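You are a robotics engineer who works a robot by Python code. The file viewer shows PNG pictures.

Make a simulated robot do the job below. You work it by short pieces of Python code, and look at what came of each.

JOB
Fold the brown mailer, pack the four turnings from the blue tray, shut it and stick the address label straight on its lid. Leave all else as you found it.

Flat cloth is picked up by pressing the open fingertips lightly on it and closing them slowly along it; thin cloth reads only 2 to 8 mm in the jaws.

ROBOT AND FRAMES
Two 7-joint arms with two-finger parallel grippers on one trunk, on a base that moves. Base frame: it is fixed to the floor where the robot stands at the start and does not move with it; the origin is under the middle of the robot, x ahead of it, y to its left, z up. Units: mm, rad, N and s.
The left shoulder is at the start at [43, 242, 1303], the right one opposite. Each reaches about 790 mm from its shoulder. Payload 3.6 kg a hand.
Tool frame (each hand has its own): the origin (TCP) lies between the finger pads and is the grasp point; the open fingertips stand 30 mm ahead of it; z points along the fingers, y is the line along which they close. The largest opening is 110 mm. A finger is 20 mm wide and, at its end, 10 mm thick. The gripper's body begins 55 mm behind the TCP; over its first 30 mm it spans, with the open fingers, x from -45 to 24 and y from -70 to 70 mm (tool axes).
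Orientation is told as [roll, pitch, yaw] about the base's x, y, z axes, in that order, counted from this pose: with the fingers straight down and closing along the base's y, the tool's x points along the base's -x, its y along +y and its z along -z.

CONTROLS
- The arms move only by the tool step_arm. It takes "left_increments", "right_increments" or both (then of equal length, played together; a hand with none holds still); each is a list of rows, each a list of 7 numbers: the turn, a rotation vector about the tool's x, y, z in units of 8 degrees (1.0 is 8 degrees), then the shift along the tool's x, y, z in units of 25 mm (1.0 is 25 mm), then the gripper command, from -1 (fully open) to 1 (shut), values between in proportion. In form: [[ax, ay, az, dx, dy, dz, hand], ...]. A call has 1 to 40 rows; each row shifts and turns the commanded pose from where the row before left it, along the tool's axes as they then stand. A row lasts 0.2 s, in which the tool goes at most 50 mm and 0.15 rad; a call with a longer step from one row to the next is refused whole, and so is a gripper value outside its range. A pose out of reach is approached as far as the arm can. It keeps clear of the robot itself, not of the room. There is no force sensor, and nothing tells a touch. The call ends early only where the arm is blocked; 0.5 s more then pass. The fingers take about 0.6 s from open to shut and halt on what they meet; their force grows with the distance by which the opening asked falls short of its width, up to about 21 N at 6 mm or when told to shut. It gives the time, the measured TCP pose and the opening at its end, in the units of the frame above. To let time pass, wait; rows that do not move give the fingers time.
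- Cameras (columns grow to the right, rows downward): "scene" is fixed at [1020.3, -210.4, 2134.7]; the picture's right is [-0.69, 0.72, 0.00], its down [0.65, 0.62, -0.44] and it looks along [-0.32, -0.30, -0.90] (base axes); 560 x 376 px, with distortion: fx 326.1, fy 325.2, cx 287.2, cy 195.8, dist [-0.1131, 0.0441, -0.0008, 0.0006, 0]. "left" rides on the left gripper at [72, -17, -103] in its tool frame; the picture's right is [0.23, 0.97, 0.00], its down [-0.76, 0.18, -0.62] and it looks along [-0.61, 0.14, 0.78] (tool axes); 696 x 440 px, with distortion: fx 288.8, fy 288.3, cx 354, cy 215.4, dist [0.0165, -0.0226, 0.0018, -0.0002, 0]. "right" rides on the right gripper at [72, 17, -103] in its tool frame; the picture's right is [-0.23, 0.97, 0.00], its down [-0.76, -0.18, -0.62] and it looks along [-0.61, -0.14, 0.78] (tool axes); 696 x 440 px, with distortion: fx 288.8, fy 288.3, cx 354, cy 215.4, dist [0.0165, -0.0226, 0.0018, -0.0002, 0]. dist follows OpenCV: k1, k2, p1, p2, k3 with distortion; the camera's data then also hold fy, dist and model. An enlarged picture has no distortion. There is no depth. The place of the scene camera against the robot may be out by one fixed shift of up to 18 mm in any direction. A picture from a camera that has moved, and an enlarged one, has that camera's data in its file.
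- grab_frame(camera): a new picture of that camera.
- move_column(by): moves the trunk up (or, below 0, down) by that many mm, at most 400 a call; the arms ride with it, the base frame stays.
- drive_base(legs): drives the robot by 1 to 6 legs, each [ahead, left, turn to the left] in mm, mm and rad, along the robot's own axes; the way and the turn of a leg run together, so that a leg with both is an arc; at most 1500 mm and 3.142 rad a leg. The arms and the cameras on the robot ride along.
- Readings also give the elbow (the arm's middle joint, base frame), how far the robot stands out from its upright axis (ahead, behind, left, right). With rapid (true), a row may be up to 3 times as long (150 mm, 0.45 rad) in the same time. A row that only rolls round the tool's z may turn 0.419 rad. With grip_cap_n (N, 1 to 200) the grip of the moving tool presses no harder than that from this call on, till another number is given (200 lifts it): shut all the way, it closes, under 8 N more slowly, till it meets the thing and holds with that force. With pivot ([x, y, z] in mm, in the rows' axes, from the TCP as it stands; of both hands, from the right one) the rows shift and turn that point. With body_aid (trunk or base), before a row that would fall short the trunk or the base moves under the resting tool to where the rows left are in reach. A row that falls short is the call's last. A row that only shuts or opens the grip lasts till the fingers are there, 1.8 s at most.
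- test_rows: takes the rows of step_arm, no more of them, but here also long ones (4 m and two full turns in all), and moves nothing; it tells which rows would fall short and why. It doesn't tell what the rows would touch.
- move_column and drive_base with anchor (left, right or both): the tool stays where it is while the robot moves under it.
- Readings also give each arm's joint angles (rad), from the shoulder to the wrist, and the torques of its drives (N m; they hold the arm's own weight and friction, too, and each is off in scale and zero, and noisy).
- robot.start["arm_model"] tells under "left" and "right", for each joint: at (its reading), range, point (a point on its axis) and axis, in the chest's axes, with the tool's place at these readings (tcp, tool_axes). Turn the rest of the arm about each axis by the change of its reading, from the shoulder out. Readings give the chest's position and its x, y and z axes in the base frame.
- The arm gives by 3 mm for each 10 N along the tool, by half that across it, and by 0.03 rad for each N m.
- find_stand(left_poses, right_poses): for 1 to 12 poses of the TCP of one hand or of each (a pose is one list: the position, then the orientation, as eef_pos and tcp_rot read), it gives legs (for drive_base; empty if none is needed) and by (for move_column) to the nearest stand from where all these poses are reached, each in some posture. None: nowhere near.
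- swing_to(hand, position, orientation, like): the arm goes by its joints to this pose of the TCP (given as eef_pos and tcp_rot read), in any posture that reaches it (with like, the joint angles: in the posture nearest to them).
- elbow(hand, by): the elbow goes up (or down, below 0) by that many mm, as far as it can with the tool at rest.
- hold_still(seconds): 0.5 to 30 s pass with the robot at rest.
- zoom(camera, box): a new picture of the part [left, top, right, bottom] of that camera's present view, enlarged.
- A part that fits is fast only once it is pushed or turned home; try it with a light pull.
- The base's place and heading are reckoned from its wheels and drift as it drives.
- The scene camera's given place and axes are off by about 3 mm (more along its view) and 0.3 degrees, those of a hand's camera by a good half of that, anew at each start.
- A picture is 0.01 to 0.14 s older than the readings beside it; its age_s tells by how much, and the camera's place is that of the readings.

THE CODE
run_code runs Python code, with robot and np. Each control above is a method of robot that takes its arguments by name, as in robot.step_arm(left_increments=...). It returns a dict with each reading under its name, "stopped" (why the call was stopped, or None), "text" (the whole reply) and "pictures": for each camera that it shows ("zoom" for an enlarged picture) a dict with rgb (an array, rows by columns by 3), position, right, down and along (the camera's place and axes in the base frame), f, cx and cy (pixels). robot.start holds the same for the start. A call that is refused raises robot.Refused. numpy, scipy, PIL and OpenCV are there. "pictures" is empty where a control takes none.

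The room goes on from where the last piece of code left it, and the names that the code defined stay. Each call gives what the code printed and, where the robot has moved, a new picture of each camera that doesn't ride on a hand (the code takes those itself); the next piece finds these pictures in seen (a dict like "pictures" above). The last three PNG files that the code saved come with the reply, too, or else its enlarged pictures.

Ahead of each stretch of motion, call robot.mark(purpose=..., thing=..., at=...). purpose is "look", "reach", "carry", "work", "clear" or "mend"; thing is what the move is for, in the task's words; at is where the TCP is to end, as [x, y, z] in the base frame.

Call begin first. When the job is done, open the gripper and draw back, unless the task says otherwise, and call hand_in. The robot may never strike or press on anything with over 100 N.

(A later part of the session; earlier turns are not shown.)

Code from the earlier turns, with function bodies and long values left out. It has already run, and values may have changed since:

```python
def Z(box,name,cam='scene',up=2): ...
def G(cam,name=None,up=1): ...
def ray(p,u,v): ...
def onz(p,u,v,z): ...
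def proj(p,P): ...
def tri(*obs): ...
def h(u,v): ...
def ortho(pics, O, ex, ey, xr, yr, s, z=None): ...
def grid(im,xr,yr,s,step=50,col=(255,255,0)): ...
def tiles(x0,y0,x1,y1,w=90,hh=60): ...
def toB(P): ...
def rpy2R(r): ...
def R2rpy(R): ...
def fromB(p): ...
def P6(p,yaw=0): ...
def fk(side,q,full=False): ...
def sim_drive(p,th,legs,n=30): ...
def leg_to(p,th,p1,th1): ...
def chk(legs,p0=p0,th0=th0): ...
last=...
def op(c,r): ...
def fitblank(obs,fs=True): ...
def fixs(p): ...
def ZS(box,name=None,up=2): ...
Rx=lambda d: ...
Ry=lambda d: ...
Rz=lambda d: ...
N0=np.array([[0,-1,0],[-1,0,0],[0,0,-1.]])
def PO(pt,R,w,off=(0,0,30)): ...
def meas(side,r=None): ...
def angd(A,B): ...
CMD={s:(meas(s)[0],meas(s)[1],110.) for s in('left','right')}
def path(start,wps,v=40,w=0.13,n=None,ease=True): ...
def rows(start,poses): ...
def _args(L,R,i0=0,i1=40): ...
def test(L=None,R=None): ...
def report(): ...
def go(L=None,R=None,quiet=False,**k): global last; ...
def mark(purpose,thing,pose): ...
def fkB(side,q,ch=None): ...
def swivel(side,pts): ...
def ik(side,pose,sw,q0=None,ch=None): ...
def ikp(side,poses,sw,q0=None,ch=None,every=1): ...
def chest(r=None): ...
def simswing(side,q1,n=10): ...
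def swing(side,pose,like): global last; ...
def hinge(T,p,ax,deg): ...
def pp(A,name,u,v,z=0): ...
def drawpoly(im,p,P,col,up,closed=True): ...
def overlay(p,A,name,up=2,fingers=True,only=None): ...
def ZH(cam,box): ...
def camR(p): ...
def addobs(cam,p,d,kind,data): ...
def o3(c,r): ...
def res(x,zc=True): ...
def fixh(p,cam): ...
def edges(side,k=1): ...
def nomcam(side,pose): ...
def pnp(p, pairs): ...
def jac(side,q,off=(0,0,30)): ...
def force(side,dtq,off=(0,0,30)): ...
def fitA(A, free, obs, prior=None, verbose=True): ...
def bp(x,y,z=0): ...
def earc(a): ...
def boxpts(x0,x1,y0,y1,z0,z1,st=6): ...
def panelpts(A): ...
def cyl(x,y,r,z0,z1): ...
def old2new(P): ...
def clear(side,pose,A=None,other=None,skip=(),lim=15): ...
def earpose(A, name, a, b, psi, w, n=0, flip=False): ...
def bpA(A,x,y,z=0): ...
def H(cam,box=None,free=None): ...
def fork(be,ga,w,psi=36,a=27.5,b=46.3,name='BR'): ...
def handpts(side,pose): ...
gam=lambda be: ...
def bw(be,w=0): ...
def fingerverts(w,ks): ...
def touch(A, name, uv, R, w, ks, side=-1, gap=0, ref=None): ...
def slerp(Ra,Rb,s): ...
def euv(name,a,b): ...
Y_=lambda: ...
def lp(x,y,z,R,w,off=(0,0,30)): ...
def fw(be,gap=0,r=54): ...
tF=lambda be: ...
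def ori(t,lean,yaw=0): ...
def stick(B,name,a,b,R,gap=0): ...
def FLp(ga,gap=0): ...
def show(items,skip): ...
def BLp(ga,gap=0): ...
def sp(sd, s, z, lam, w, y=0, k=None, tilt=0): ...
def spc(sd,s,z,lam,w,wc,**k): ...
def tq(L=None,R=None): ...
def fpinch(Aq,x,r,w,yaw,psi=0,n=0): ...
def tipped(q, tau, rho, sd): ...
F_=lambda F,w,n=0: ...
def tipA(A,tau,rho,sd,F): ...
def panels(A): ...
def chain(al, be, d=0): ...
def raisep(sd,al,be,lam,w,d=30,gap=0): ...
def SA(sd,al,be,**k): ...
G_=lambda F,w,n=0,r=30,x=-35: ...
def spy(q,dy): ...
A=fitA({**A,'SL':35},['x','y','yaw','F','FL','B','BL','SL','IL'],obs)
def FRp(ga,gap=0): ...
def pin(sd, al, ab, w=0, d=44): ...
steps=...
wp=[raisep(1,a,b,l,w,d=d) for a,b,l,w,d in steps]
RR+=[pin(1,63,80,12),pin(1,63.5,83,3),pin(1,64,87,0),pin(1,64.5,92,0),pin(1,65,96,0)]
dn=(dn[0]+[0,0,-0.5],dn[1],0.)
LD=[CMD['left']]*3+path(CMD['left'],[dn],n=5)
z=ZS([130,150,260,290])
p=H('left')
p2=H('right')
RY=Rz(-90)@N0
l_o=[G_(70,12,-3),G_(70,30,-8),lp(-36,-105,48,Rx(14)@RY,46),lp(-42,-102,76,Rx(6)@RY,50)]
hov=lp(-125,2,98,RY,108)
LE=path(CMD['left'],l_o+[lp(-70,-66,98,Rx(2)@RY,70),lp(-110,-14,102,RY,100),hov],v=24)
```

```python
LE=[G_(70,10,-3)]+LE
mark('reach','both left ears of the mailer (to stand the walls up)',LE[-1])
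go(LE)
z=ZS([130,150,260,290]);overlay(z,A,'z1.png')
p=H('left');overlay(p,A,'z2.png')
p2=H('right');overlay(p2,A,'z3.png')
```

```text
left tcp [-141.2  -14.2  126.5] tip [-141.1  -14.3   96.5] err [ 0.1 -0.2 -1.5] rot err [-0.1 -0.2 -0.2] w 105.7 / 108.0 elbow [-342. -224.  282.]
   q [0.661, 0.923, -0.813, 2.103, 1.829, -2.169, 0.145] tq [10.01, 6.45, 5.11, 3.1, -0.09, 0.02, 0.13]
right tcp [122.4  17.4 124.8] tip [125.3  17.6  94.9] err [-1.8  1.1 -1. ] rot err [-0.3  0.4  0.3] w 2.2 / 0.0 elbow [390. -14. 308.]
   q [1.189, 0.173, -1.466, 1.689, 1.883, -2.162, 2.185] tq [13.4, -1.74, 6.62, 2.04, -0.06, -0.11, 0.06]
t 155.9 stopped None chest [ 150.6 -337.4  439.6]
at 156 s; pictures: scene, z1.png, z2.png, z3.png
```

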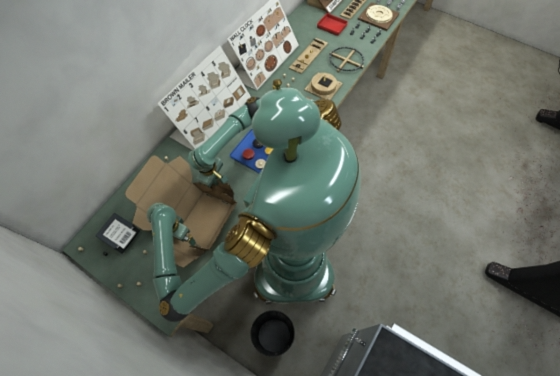

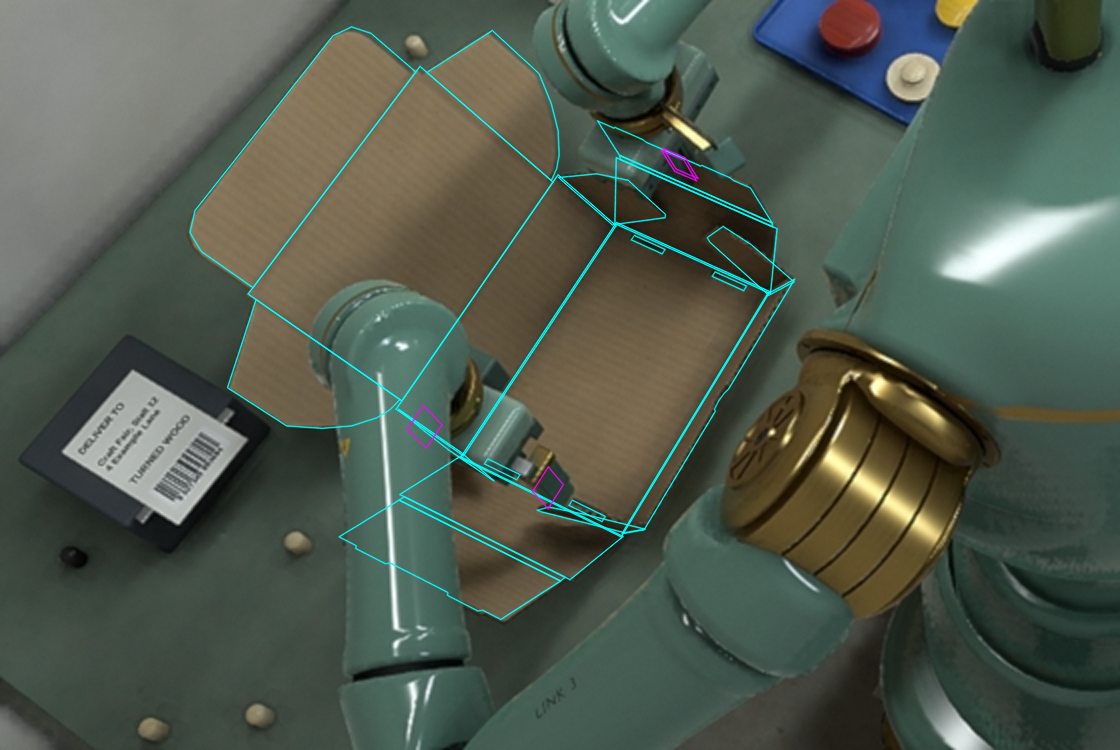

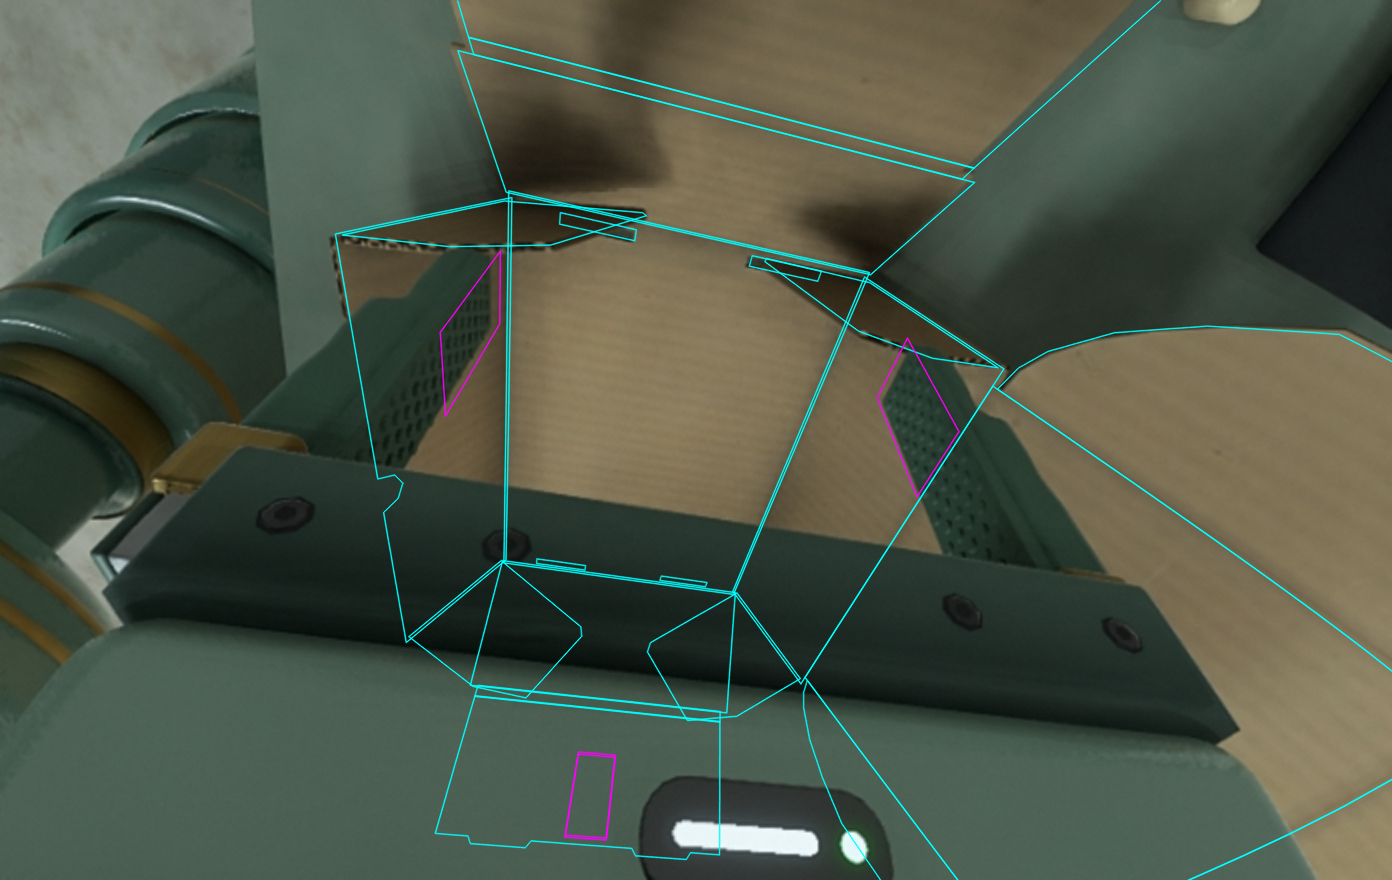

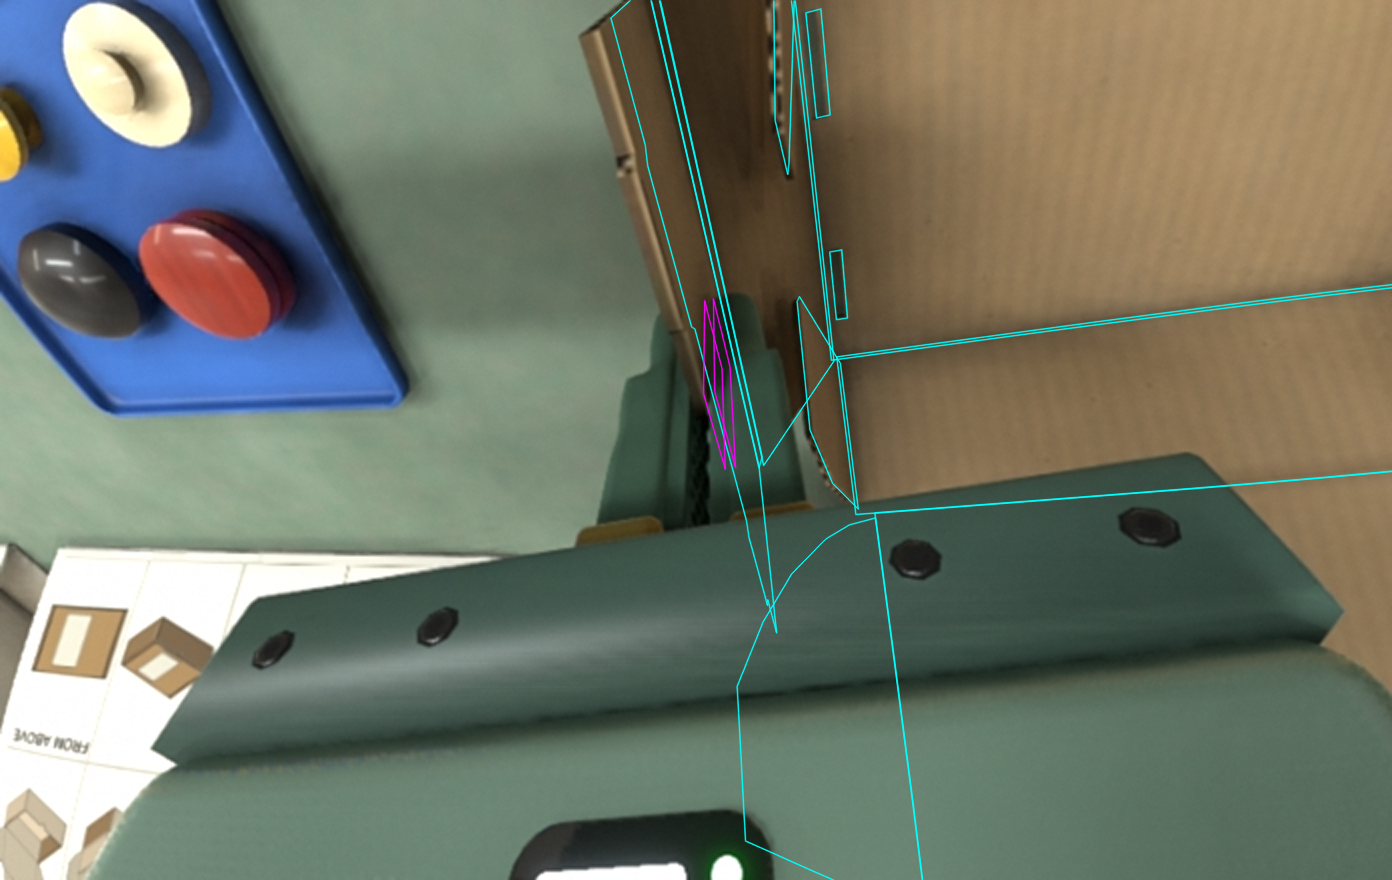

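```python
TE=np.array([ # stage, w, y, x, z, tilt
[56,108,3,-125.5,74.5,.7],[62.7,94,0,-124,73,0],[68,79,0,-121.5,70.8,0],[74,62,0,-118.5,67.5,0],[80,46,0,-116,63.8,0],[85,34,0,-114.5,60,0],[88.5,26,0,-114,57,0],[92,18,0,-114,53.8,0]])
def te(th,thw=None,dz=0,dy=0):
    v=[np.interp(th,TE[:,0],TE[:,i]) for i in range(1,6)];w=np.interp(th if thw is None else thw,TE[:,0],TE[:,1])
    return lp(v[2],v[1]+dy,v[3]+dz,Rx(v[4])@RY,w)
E1=[te(56,dz=13),te(56,dz=6),te(56,dz=2),te(56)]
ths=[58.5,61,63.5,66,68,70,72,74]
prev=56
for t_ in ths: E1.append(te(t_,prev));prev=t_
E1.append(te(74))
tqL0=np.array(last['left_joint torques'])
mark('work','front and back walls of the mailer (stand up by their left ears)',E1[-1])
go(E1)
print(force('left',np.array(last['left_joint torques'])-tqL0))
At={**A,'F':74,'B':74,'FL':82,'BL':86}
z=ZS([130,150,260,290]);overlay(z,At,'z1.png')
p=H('left');overlay(p,At,'z2.png')
p2=H('right');overlay(p2,At,'z3.png')
```

```text
left tcp [-134.3  -16.7  100.5] tip [-134.2  -16.5   70.5] err [ 0.3 -1.4  3. ] rot err [ 0.3 -0.1  0.2] w 60.8 / 62.0 elbow [-328. -232.  264.]
   q [0.586, 0.881, -0.801, 2.079, 1.717, -2.129, 0.108] tq [7.71, 4.31, 2.55, 1.76, 0.14, 0.22, 0.07]
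right tcp [122.5  16.9 124.9] tip [125.4  17.1  95. ] err [-1.7  0.6 -0.9] rot err [-0.3  0.4  0.3] w 2.2 / 0.0 elbow [390. -14. 308.]
   q [1.189, 0.173, -1.466, 1.689, 1.883, -2.162, 2.187] tq [13.52, -1.72, 6.65, 2.01, 0.16, -0.14, 0.0]
t 158.6 stopped None chest [ 150.8 -338.   439.4]
[ 2.   0.9 -9.9]
at 159 s; pictures: scene, z1.png, z2.png, z3.png
```

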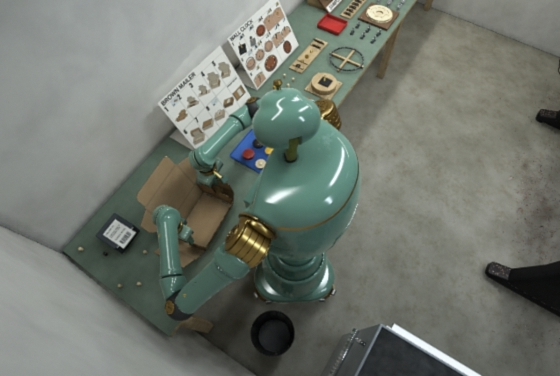

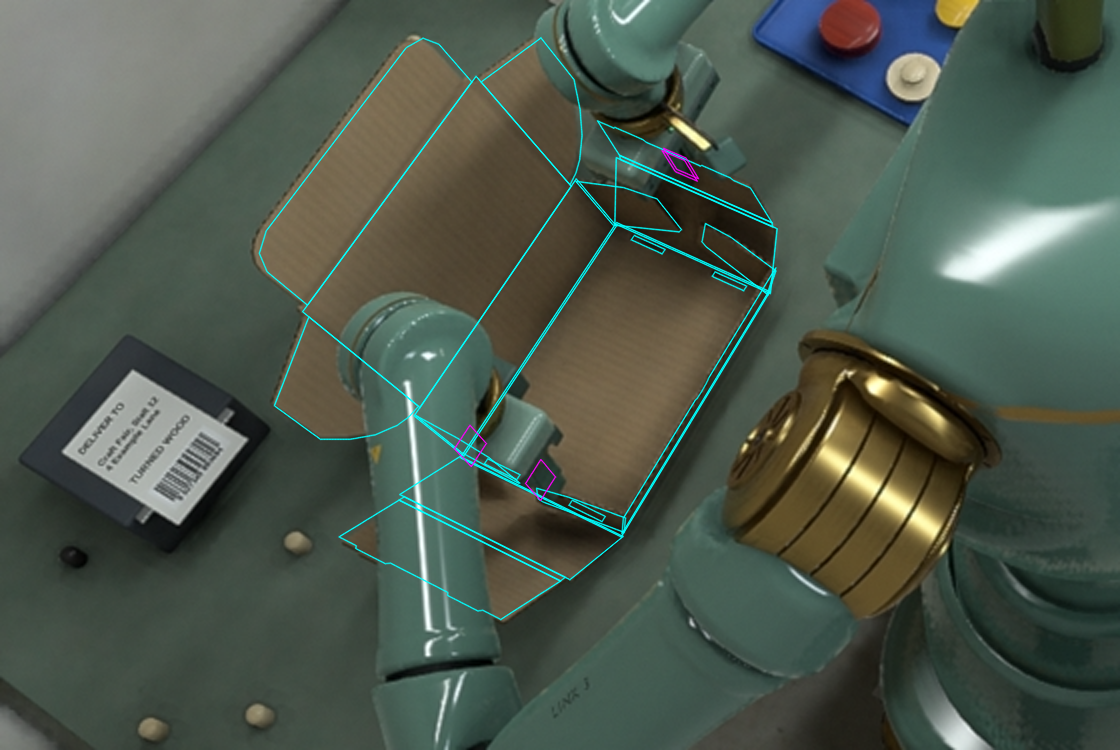

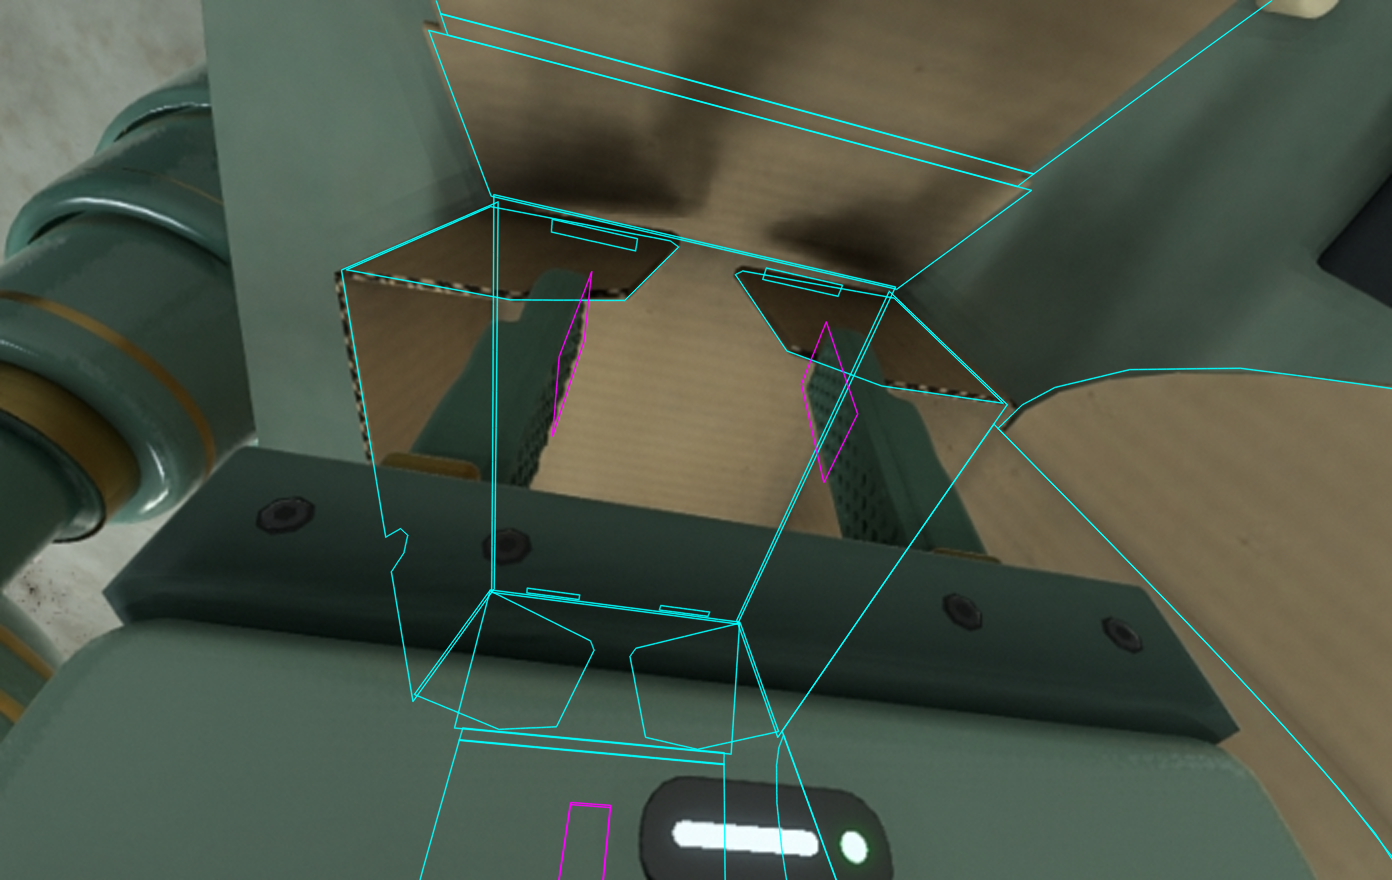

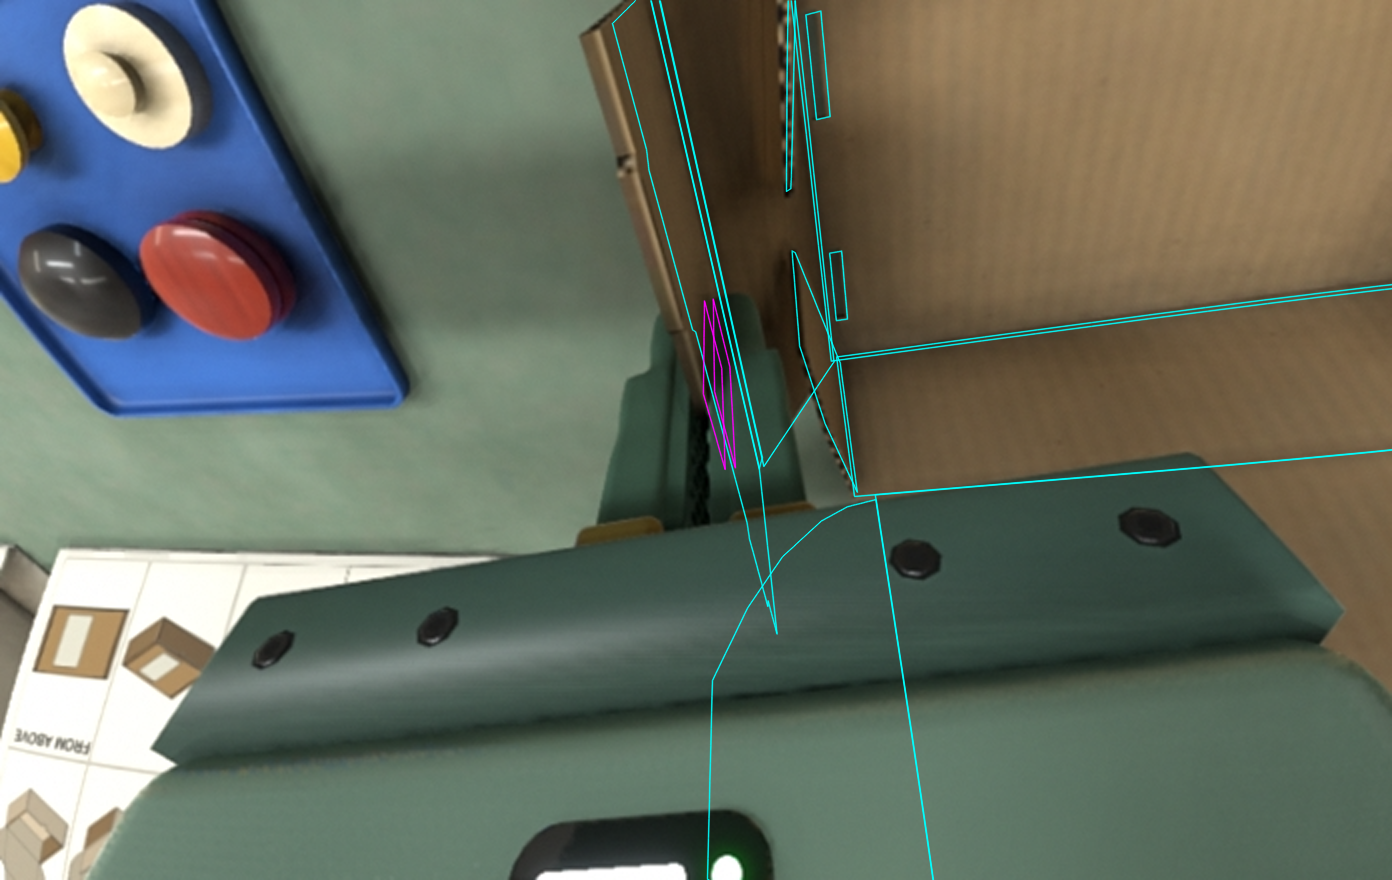

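```python
E2=[];prev=74
for t_ in [76,78,80,82,84,86,87.5,89]: E2.append(te(t_,prev,dz=-min(1.5,(t_-74)*0.3)));prev=t_
E2.append(te(89,dz=-1.5))
go(E2)
print(force('left',np.array(last['left_joint torques'])-tqL0))
At={**A,'F':89,'B':89,'FL':88,'BL':91,'FR':86,'BR':86}
z=ZS([130,150,260,290]);overlay(z,At,'z1.png')
p=H('left');overlay(p,At,'z2.png')
p2=H('right');overlay(p2,At,'z3.png')
```

```text
left tcp [-129.6  -14.7   88.8] tip [-129.6  -14.7   58.8] err [0.5 0.  3.8] rot err [-0.  -0.1  0.1] w 23.8 / 24.9 elbow [-322. -230.  254.]
   q [0.576, 0.855, -0.813, 2.051, 1.684, -2.117, 0.093] tq [7.39, 4.7, 2.79, 1.7, -0.48, -0.02, 0.16]
right tcp [123.6  17.2 125.5] tip [126.5  17.4  95.6] err [-0.6  0.9 -0.3] rot err [-0.3  0.4  0.3] w 2.2 / 0.0 elbow [390. -14. 308.]
   q [1.189, 0.173, -1.466, 1.689, 1.883, -2.162, 2.187] tq [13.44, -1.86, 6.59, 2.06, 0.02, -0.11, -0.02]
t 160.6 stopped None chest [ 151.  -337.5  439.1]
[  0.9   2.6 -10.6]
at 161 s; pictures: scene, z1.png, z2.png, z3.png
```

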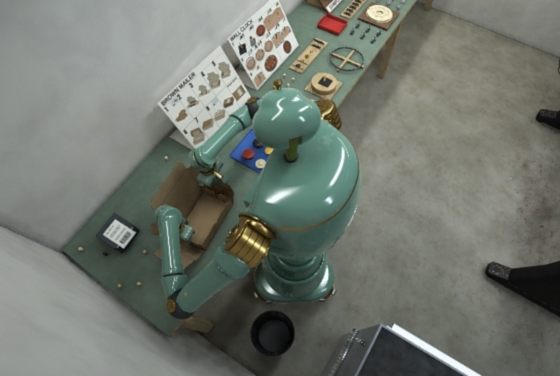

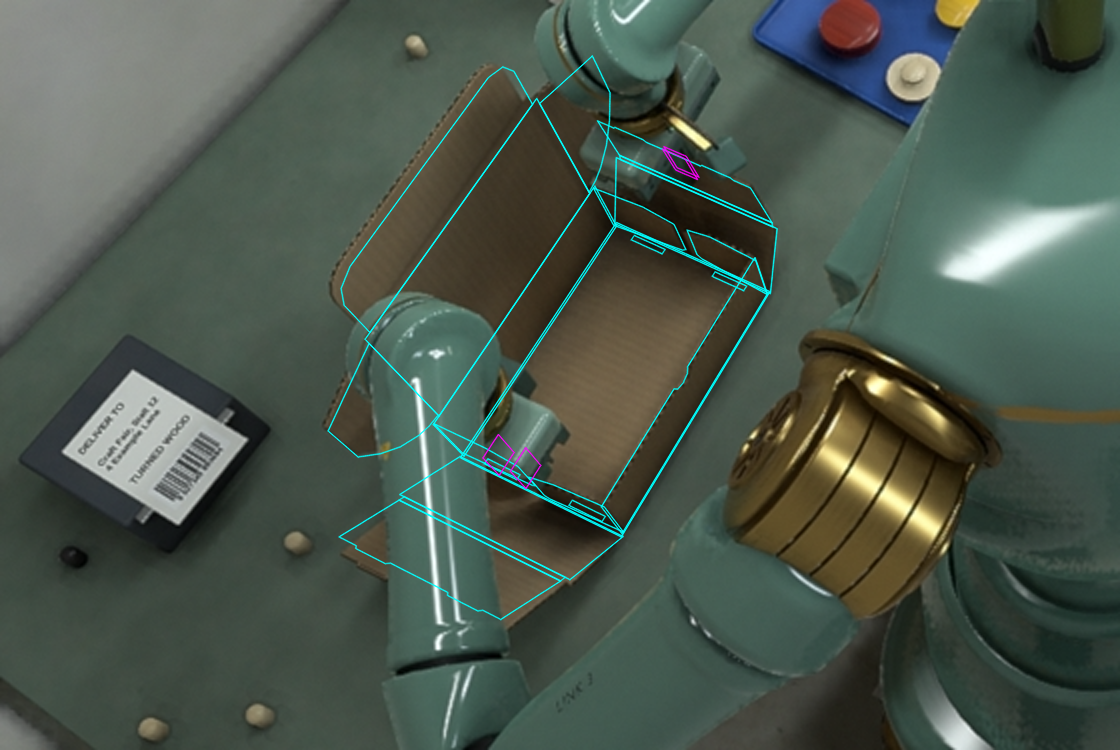

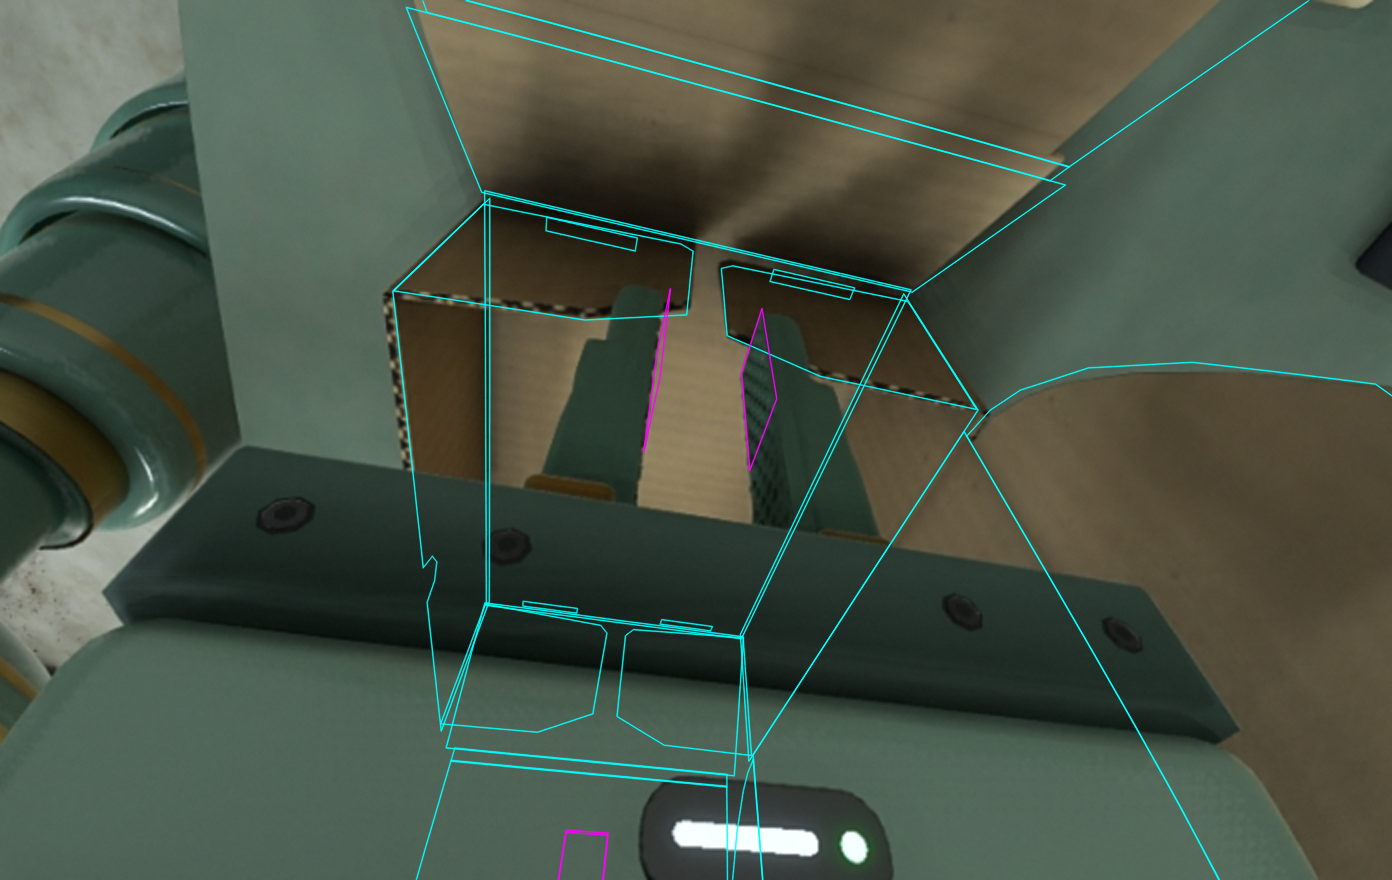

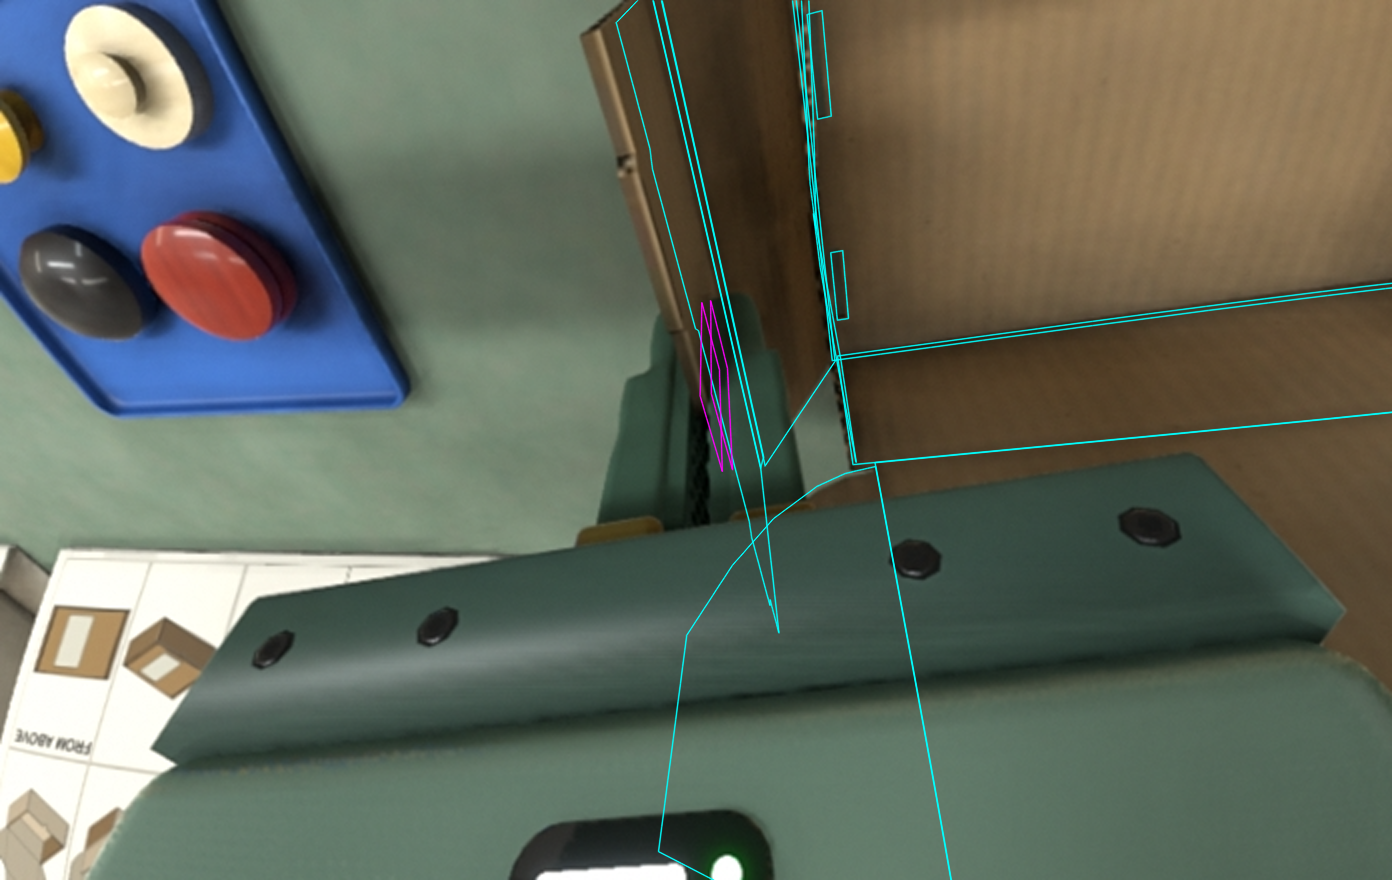

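```python
zz=H('left',[170,80,530,300]);overlay(zz,At,'z1.png')
obs=[(p,h(391,296),'F',(-112,-144.3)),(p,h(686,311),'FL',(-180.7,-126.3)),(p,h(726,336),'BL',(-180.7,126.3)),(p,h(979,411),'BL',(-112,141.7)),(p,h(1059,158),'SL',(-185.8,74.8)),(z,h(341,553),'IL',(-260.5,67.7)),(z,h(490,63),'Tuck',(90,348)),(z,h(323,428),'LL',(-165,259.5))]
B=fitA(At,['F','B','FL','BL','SL','Lid'],obs)
zs=ZS([185,175,230,220]);overlay(zs,B,'z2.png')
```

```text
{'F': 88.8, 'B': 88.8, 'FL': 87.1, 'BL': 91.2, 'SL': 37.8, 'Lid': -2.1} res [-1.  -0.2 -0.6 -0.   0.1  0.  -0.   0.3  0.1 -0.1 -0.5 -0.5 -0.6  1.2  0.7 -2.   2.5  1.3 -0.7 -0.3 -0.5 -0.2  0.4  0.2]
at 161 s; pictures: z1.png, z2.png
```

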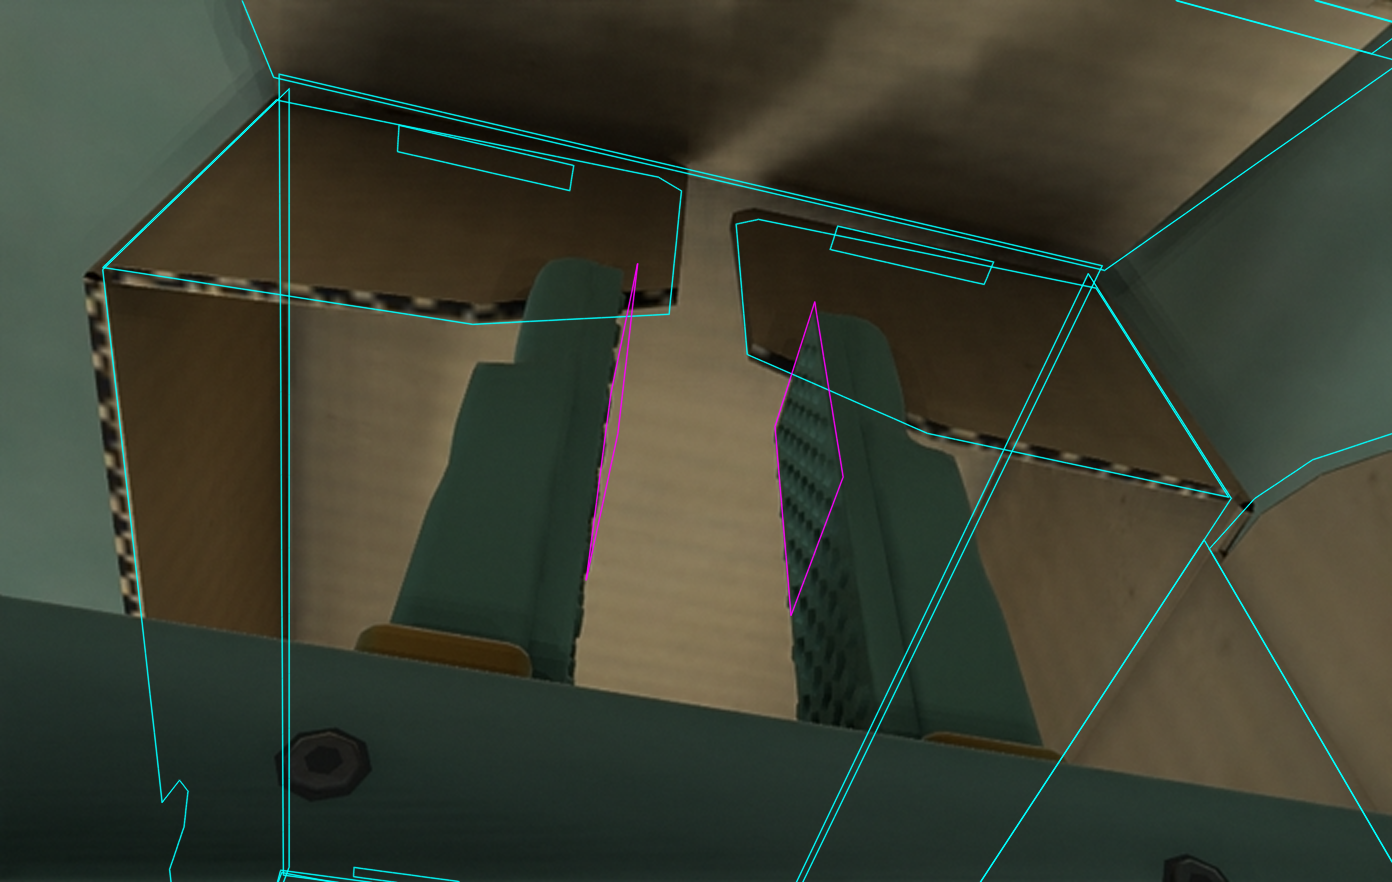

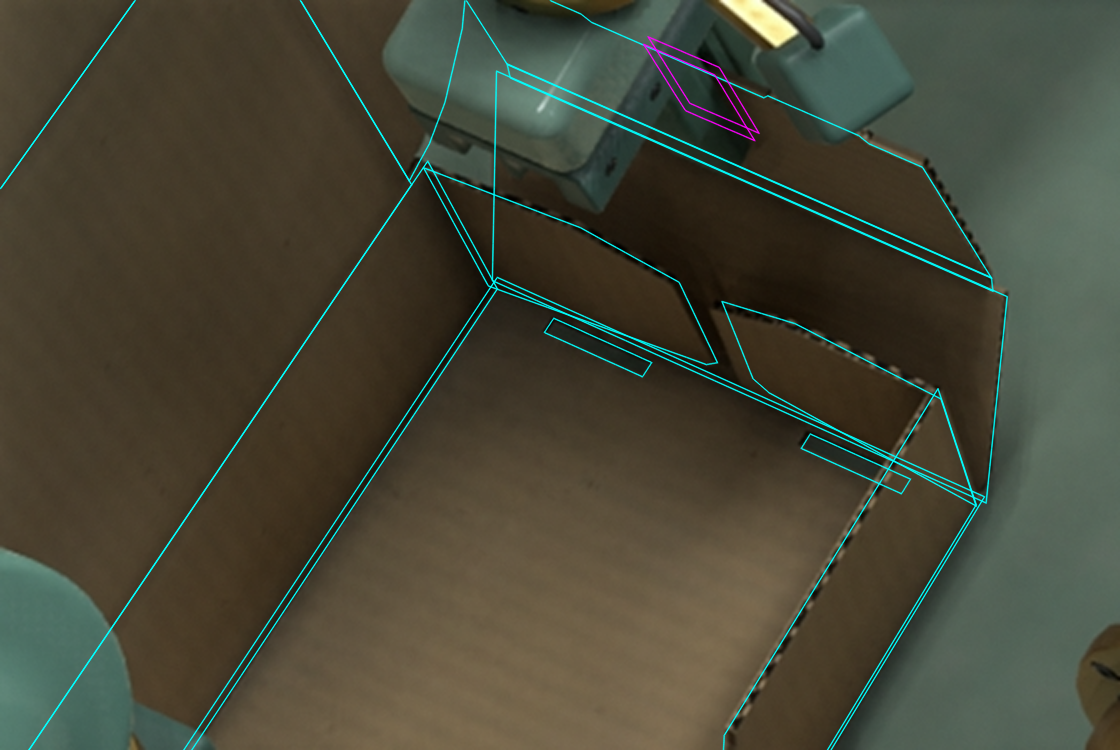

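```python
A.update(F=88.8,B=88.8,FL=87,BL=91,SL=38,Lid=-2.1,FR=88,BR=88)
def rollp(sd,be,lam,w,r,fin='out',al=89.5,gap=0):
    n='R' if sd>0 else 'L';B=SA(sd,al,be);ky=-sd if fin=='out' else sd
    return touch(B,'I'+n,(sd*(193.2+r),0),Y_()@Ry(sd*lam)@N0,w,[-1,1] if be>60 else [ky],gap=gap,ref=(0,ky*w/2,30))
def sq(sd,be,r,og,lam=0,al=89.5):
    P=chain(al,be,69.4-r);w=2.5+og-P[0]
    return sp(sd,P[0],P[1],lam,w,k='in')
def wdelay(rows,w0):
    ws=[w0]+[q[2] for q in rows]
    return [(q[0],q[1],w) for q,w in zip(rows,ws)]+[rows[-1]]
def loc(q,ky): 
    P=q[0]+q[1]@[0,ky*q[2]/2,30];return np.round(Y_().T@(P-[A['x'],A['y'],0]),1)
SAs=[(18,-5,14,28),(35,0,36,32),(55,4,44,34),(75,6,44,35),(92,6,42,35)]
wA=[pin(1,76,99),pin(1,88,102)]+[rollp(1,*s_) for s_ in SAs]
wB=[rollp(1,94,4,14,35),rollp(1,95,-10,14,49,'in'),rollp(1,97,-11,68,50,'in'),sq(1,106,52,9,-4),sq(1,120,55,4),sq(1,135,58,1.5)]
wC=[sq(1,150,59,0.6),sq(1,162,59,0.3),sq(1,172,59,0.2),sq(1,180,59,0)]
bes=[23,14]+[s_[0] for s_ in SAs]+[94,95,97,106,120,135,150,162,172,180]
for be,q in zip(bes,wA+wB+wC): print(be,'out',loc(q,-1),'in',loc(q,1),round(q[2],1),clear('right',q,SA(1,89.5,be),CMD['left'],lim=8))
print(tq(None,wA+wB+wC))
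```

```text
23 out [130.3   0.  100.5] in [130.3   0.  100.5] 0.0 []
14 out [113.3  -0.  102.4] in [113.3  -0.  102.4] 0.0 ['f+-IR -1', 'f--IR 3']
18 out [107.9   0.  103.1] in [ 94.    0.  101.9] 14.0 ['f+-IR 3', 'f--IR 1']
35 out [ 97.2   0.  102.9] in [ 61.2   0.  102.9] 36.0 ['f--IR 1']
55 out [86.4 -0.  96.2] in [42.5 -0.  99.3] 44.0 ['f--IR 1']
75 out [79.1  0.  85.5] in [35.3  0.  90.1] 44.0 ['f--IR 1']
92 out [76.8  0.  76. ] in [35.   0.  80.4] 42.0 ['f--IR 1']
94 out [76.7 -0.  74.7] in [62.7  0.  75.7] 14.0 ['f+-IR 3', 'f--IR 1']
95 out [76.5  0.  75. ] in [62.7  0.  72.6] 14.0 ['f+-IR 1', 'f--IR 3']
97 out [128.5   0.   83.5] in [61.7  0.  70.5] 68.0 ['f+-IR 1']
106 out [126.7   0.   68.2] in [60.6 -0.  63.6] 66.3 ['f+-IR 3']
120 out [121.9  -0.   49.6] in [61.8  0.  49.6] 60.1 ['f+-IR 3', 'f--FR 5', 'f--BR 5', 'f--SR 5', 'f--TR 5']
135 out [119.4  -0.   34.9] in [67.5 -0.  34.9] 51.9 ['f+-IR 3', 'f--FR 3', 'f--BR 3', 'f--SR 2', 'f--TR 3', 'f--IR 8']
150 out [118.5   0.   23.5] in [78.2 -0.  23.5] 40.3 ['f+-IR 3', 'f--FR 2', 'f--BR 2', 'f--SR 1', 'f--TR 2', 'f--IR 7']
162 out [118.2  -0.   17.3] in [89.1  0.  17.3] 29.1 ['f+-IR 2', 'f--FR 2', 'f--BR 2', 'f--SR 1', 'f--TR 1', 'f--IR 7']
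172 out [118.1   0.   14. ] in [99. -0. 14.] 19.1 ['f+-IR 2', 'f--FR 2', 'f--BR 2', 'f--SR 1', 'f--TR 2', 'f--IR 7']
180 out [117.9  -0.   12.6] in [107.1   0.   12.6] 10.8 ['f+-FR 7', 'f+-BR 7', 'f+-SR 7', 'f+-TR 2', 'f+-IR 1', 'f--FR 1', 'f--BR 1', 'f--SR 1', 'f--TR 1', 'f--IR 7']
every row is in reach
at 161 s; pictures: scene
```

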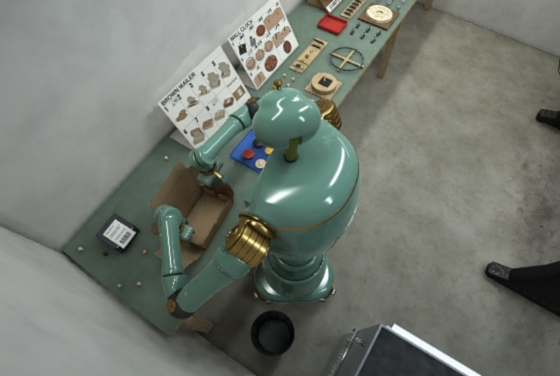

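```python
RA=path(CMD['right'],wA[:2],v=9,ease=False)+wdelay(path(wA[1],wA[2:],v=9,w=0.08),0)
print([round(q[2]) for q in RA])
lq=te(89,dz=-3.5);lq=(lq[0]+Y_()@[2,0,0],lq[1],lq[2])
mark('work','right side wall of the mailer (roll in over the ears)',RA[-1])
tqR0=np.array(last['right_joint torques'])
go(path(CMD['left'],[lq],n=2),RA)
print(last['text'][:300])
At=SA(1,89.5,92)
z=ZS([150,160,240,260]);overlay(z,At,'z1.png')
p=H('left');overlay(p,At,'z2.png')
p2=H('right');overlay(p2,At,'z3.png')
```

```text
[0, 0, 0, 0, 0, 4, 12, 21, 30, 38, 43, 44, 44, 42, 42]
left tcp [-127.9  -15.9   89.3] tip [-127.8  -15.8   59.3] err [ 0.3 -1.4  6.3] rot err [ 0.1 -0.1  0.2] w 22.5 / 24.9 elbow [-321. -227.  259.]
   q [0.578, 0.85, -0.817, 2.053, 1.679, -2.117, 0.099] tq [5.71, 6.09, 1.94, 0.83, -0.23, -0.12, 0.13]
right tcp [ 40.    6.1 108.1] tip [36.9  5.7 78.3] err [-1.6 -0.1  0.1] rot err [-0.1  0.   0.3] w 43.0 / 42.0 elbow [342. -40. 271.]
   q [1.047, 0.01, -1.353, 1.531, 1.648, -1.984, 2.018] tq [11.44, -4.19, 5.07, 3.15, 0.37, 0.2, 0.05]
t 163.9 stopped None chest [ 152.8 -339.3  440.3]
time_s: 163.9
left_eef_pos: [998.0, -771.0, 953.5]
left_tcp_rot: [0.001, -0.002, -2.813]
left_gripper_width: 22.5
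left_joint angles: [0.578, 0.85, -0.817, 2.053, 1.679, -2.117, 0.099]
left_joint torques: [5.71, 6.09, 1.94, 0.83, -0.23, -0.12, 0.13]
left_elbow: [1144.3, -525.4, 1123.0]
right_eef_pos:
at 164 s; pictures: scene, z1.png, z2.png, z3.png
```

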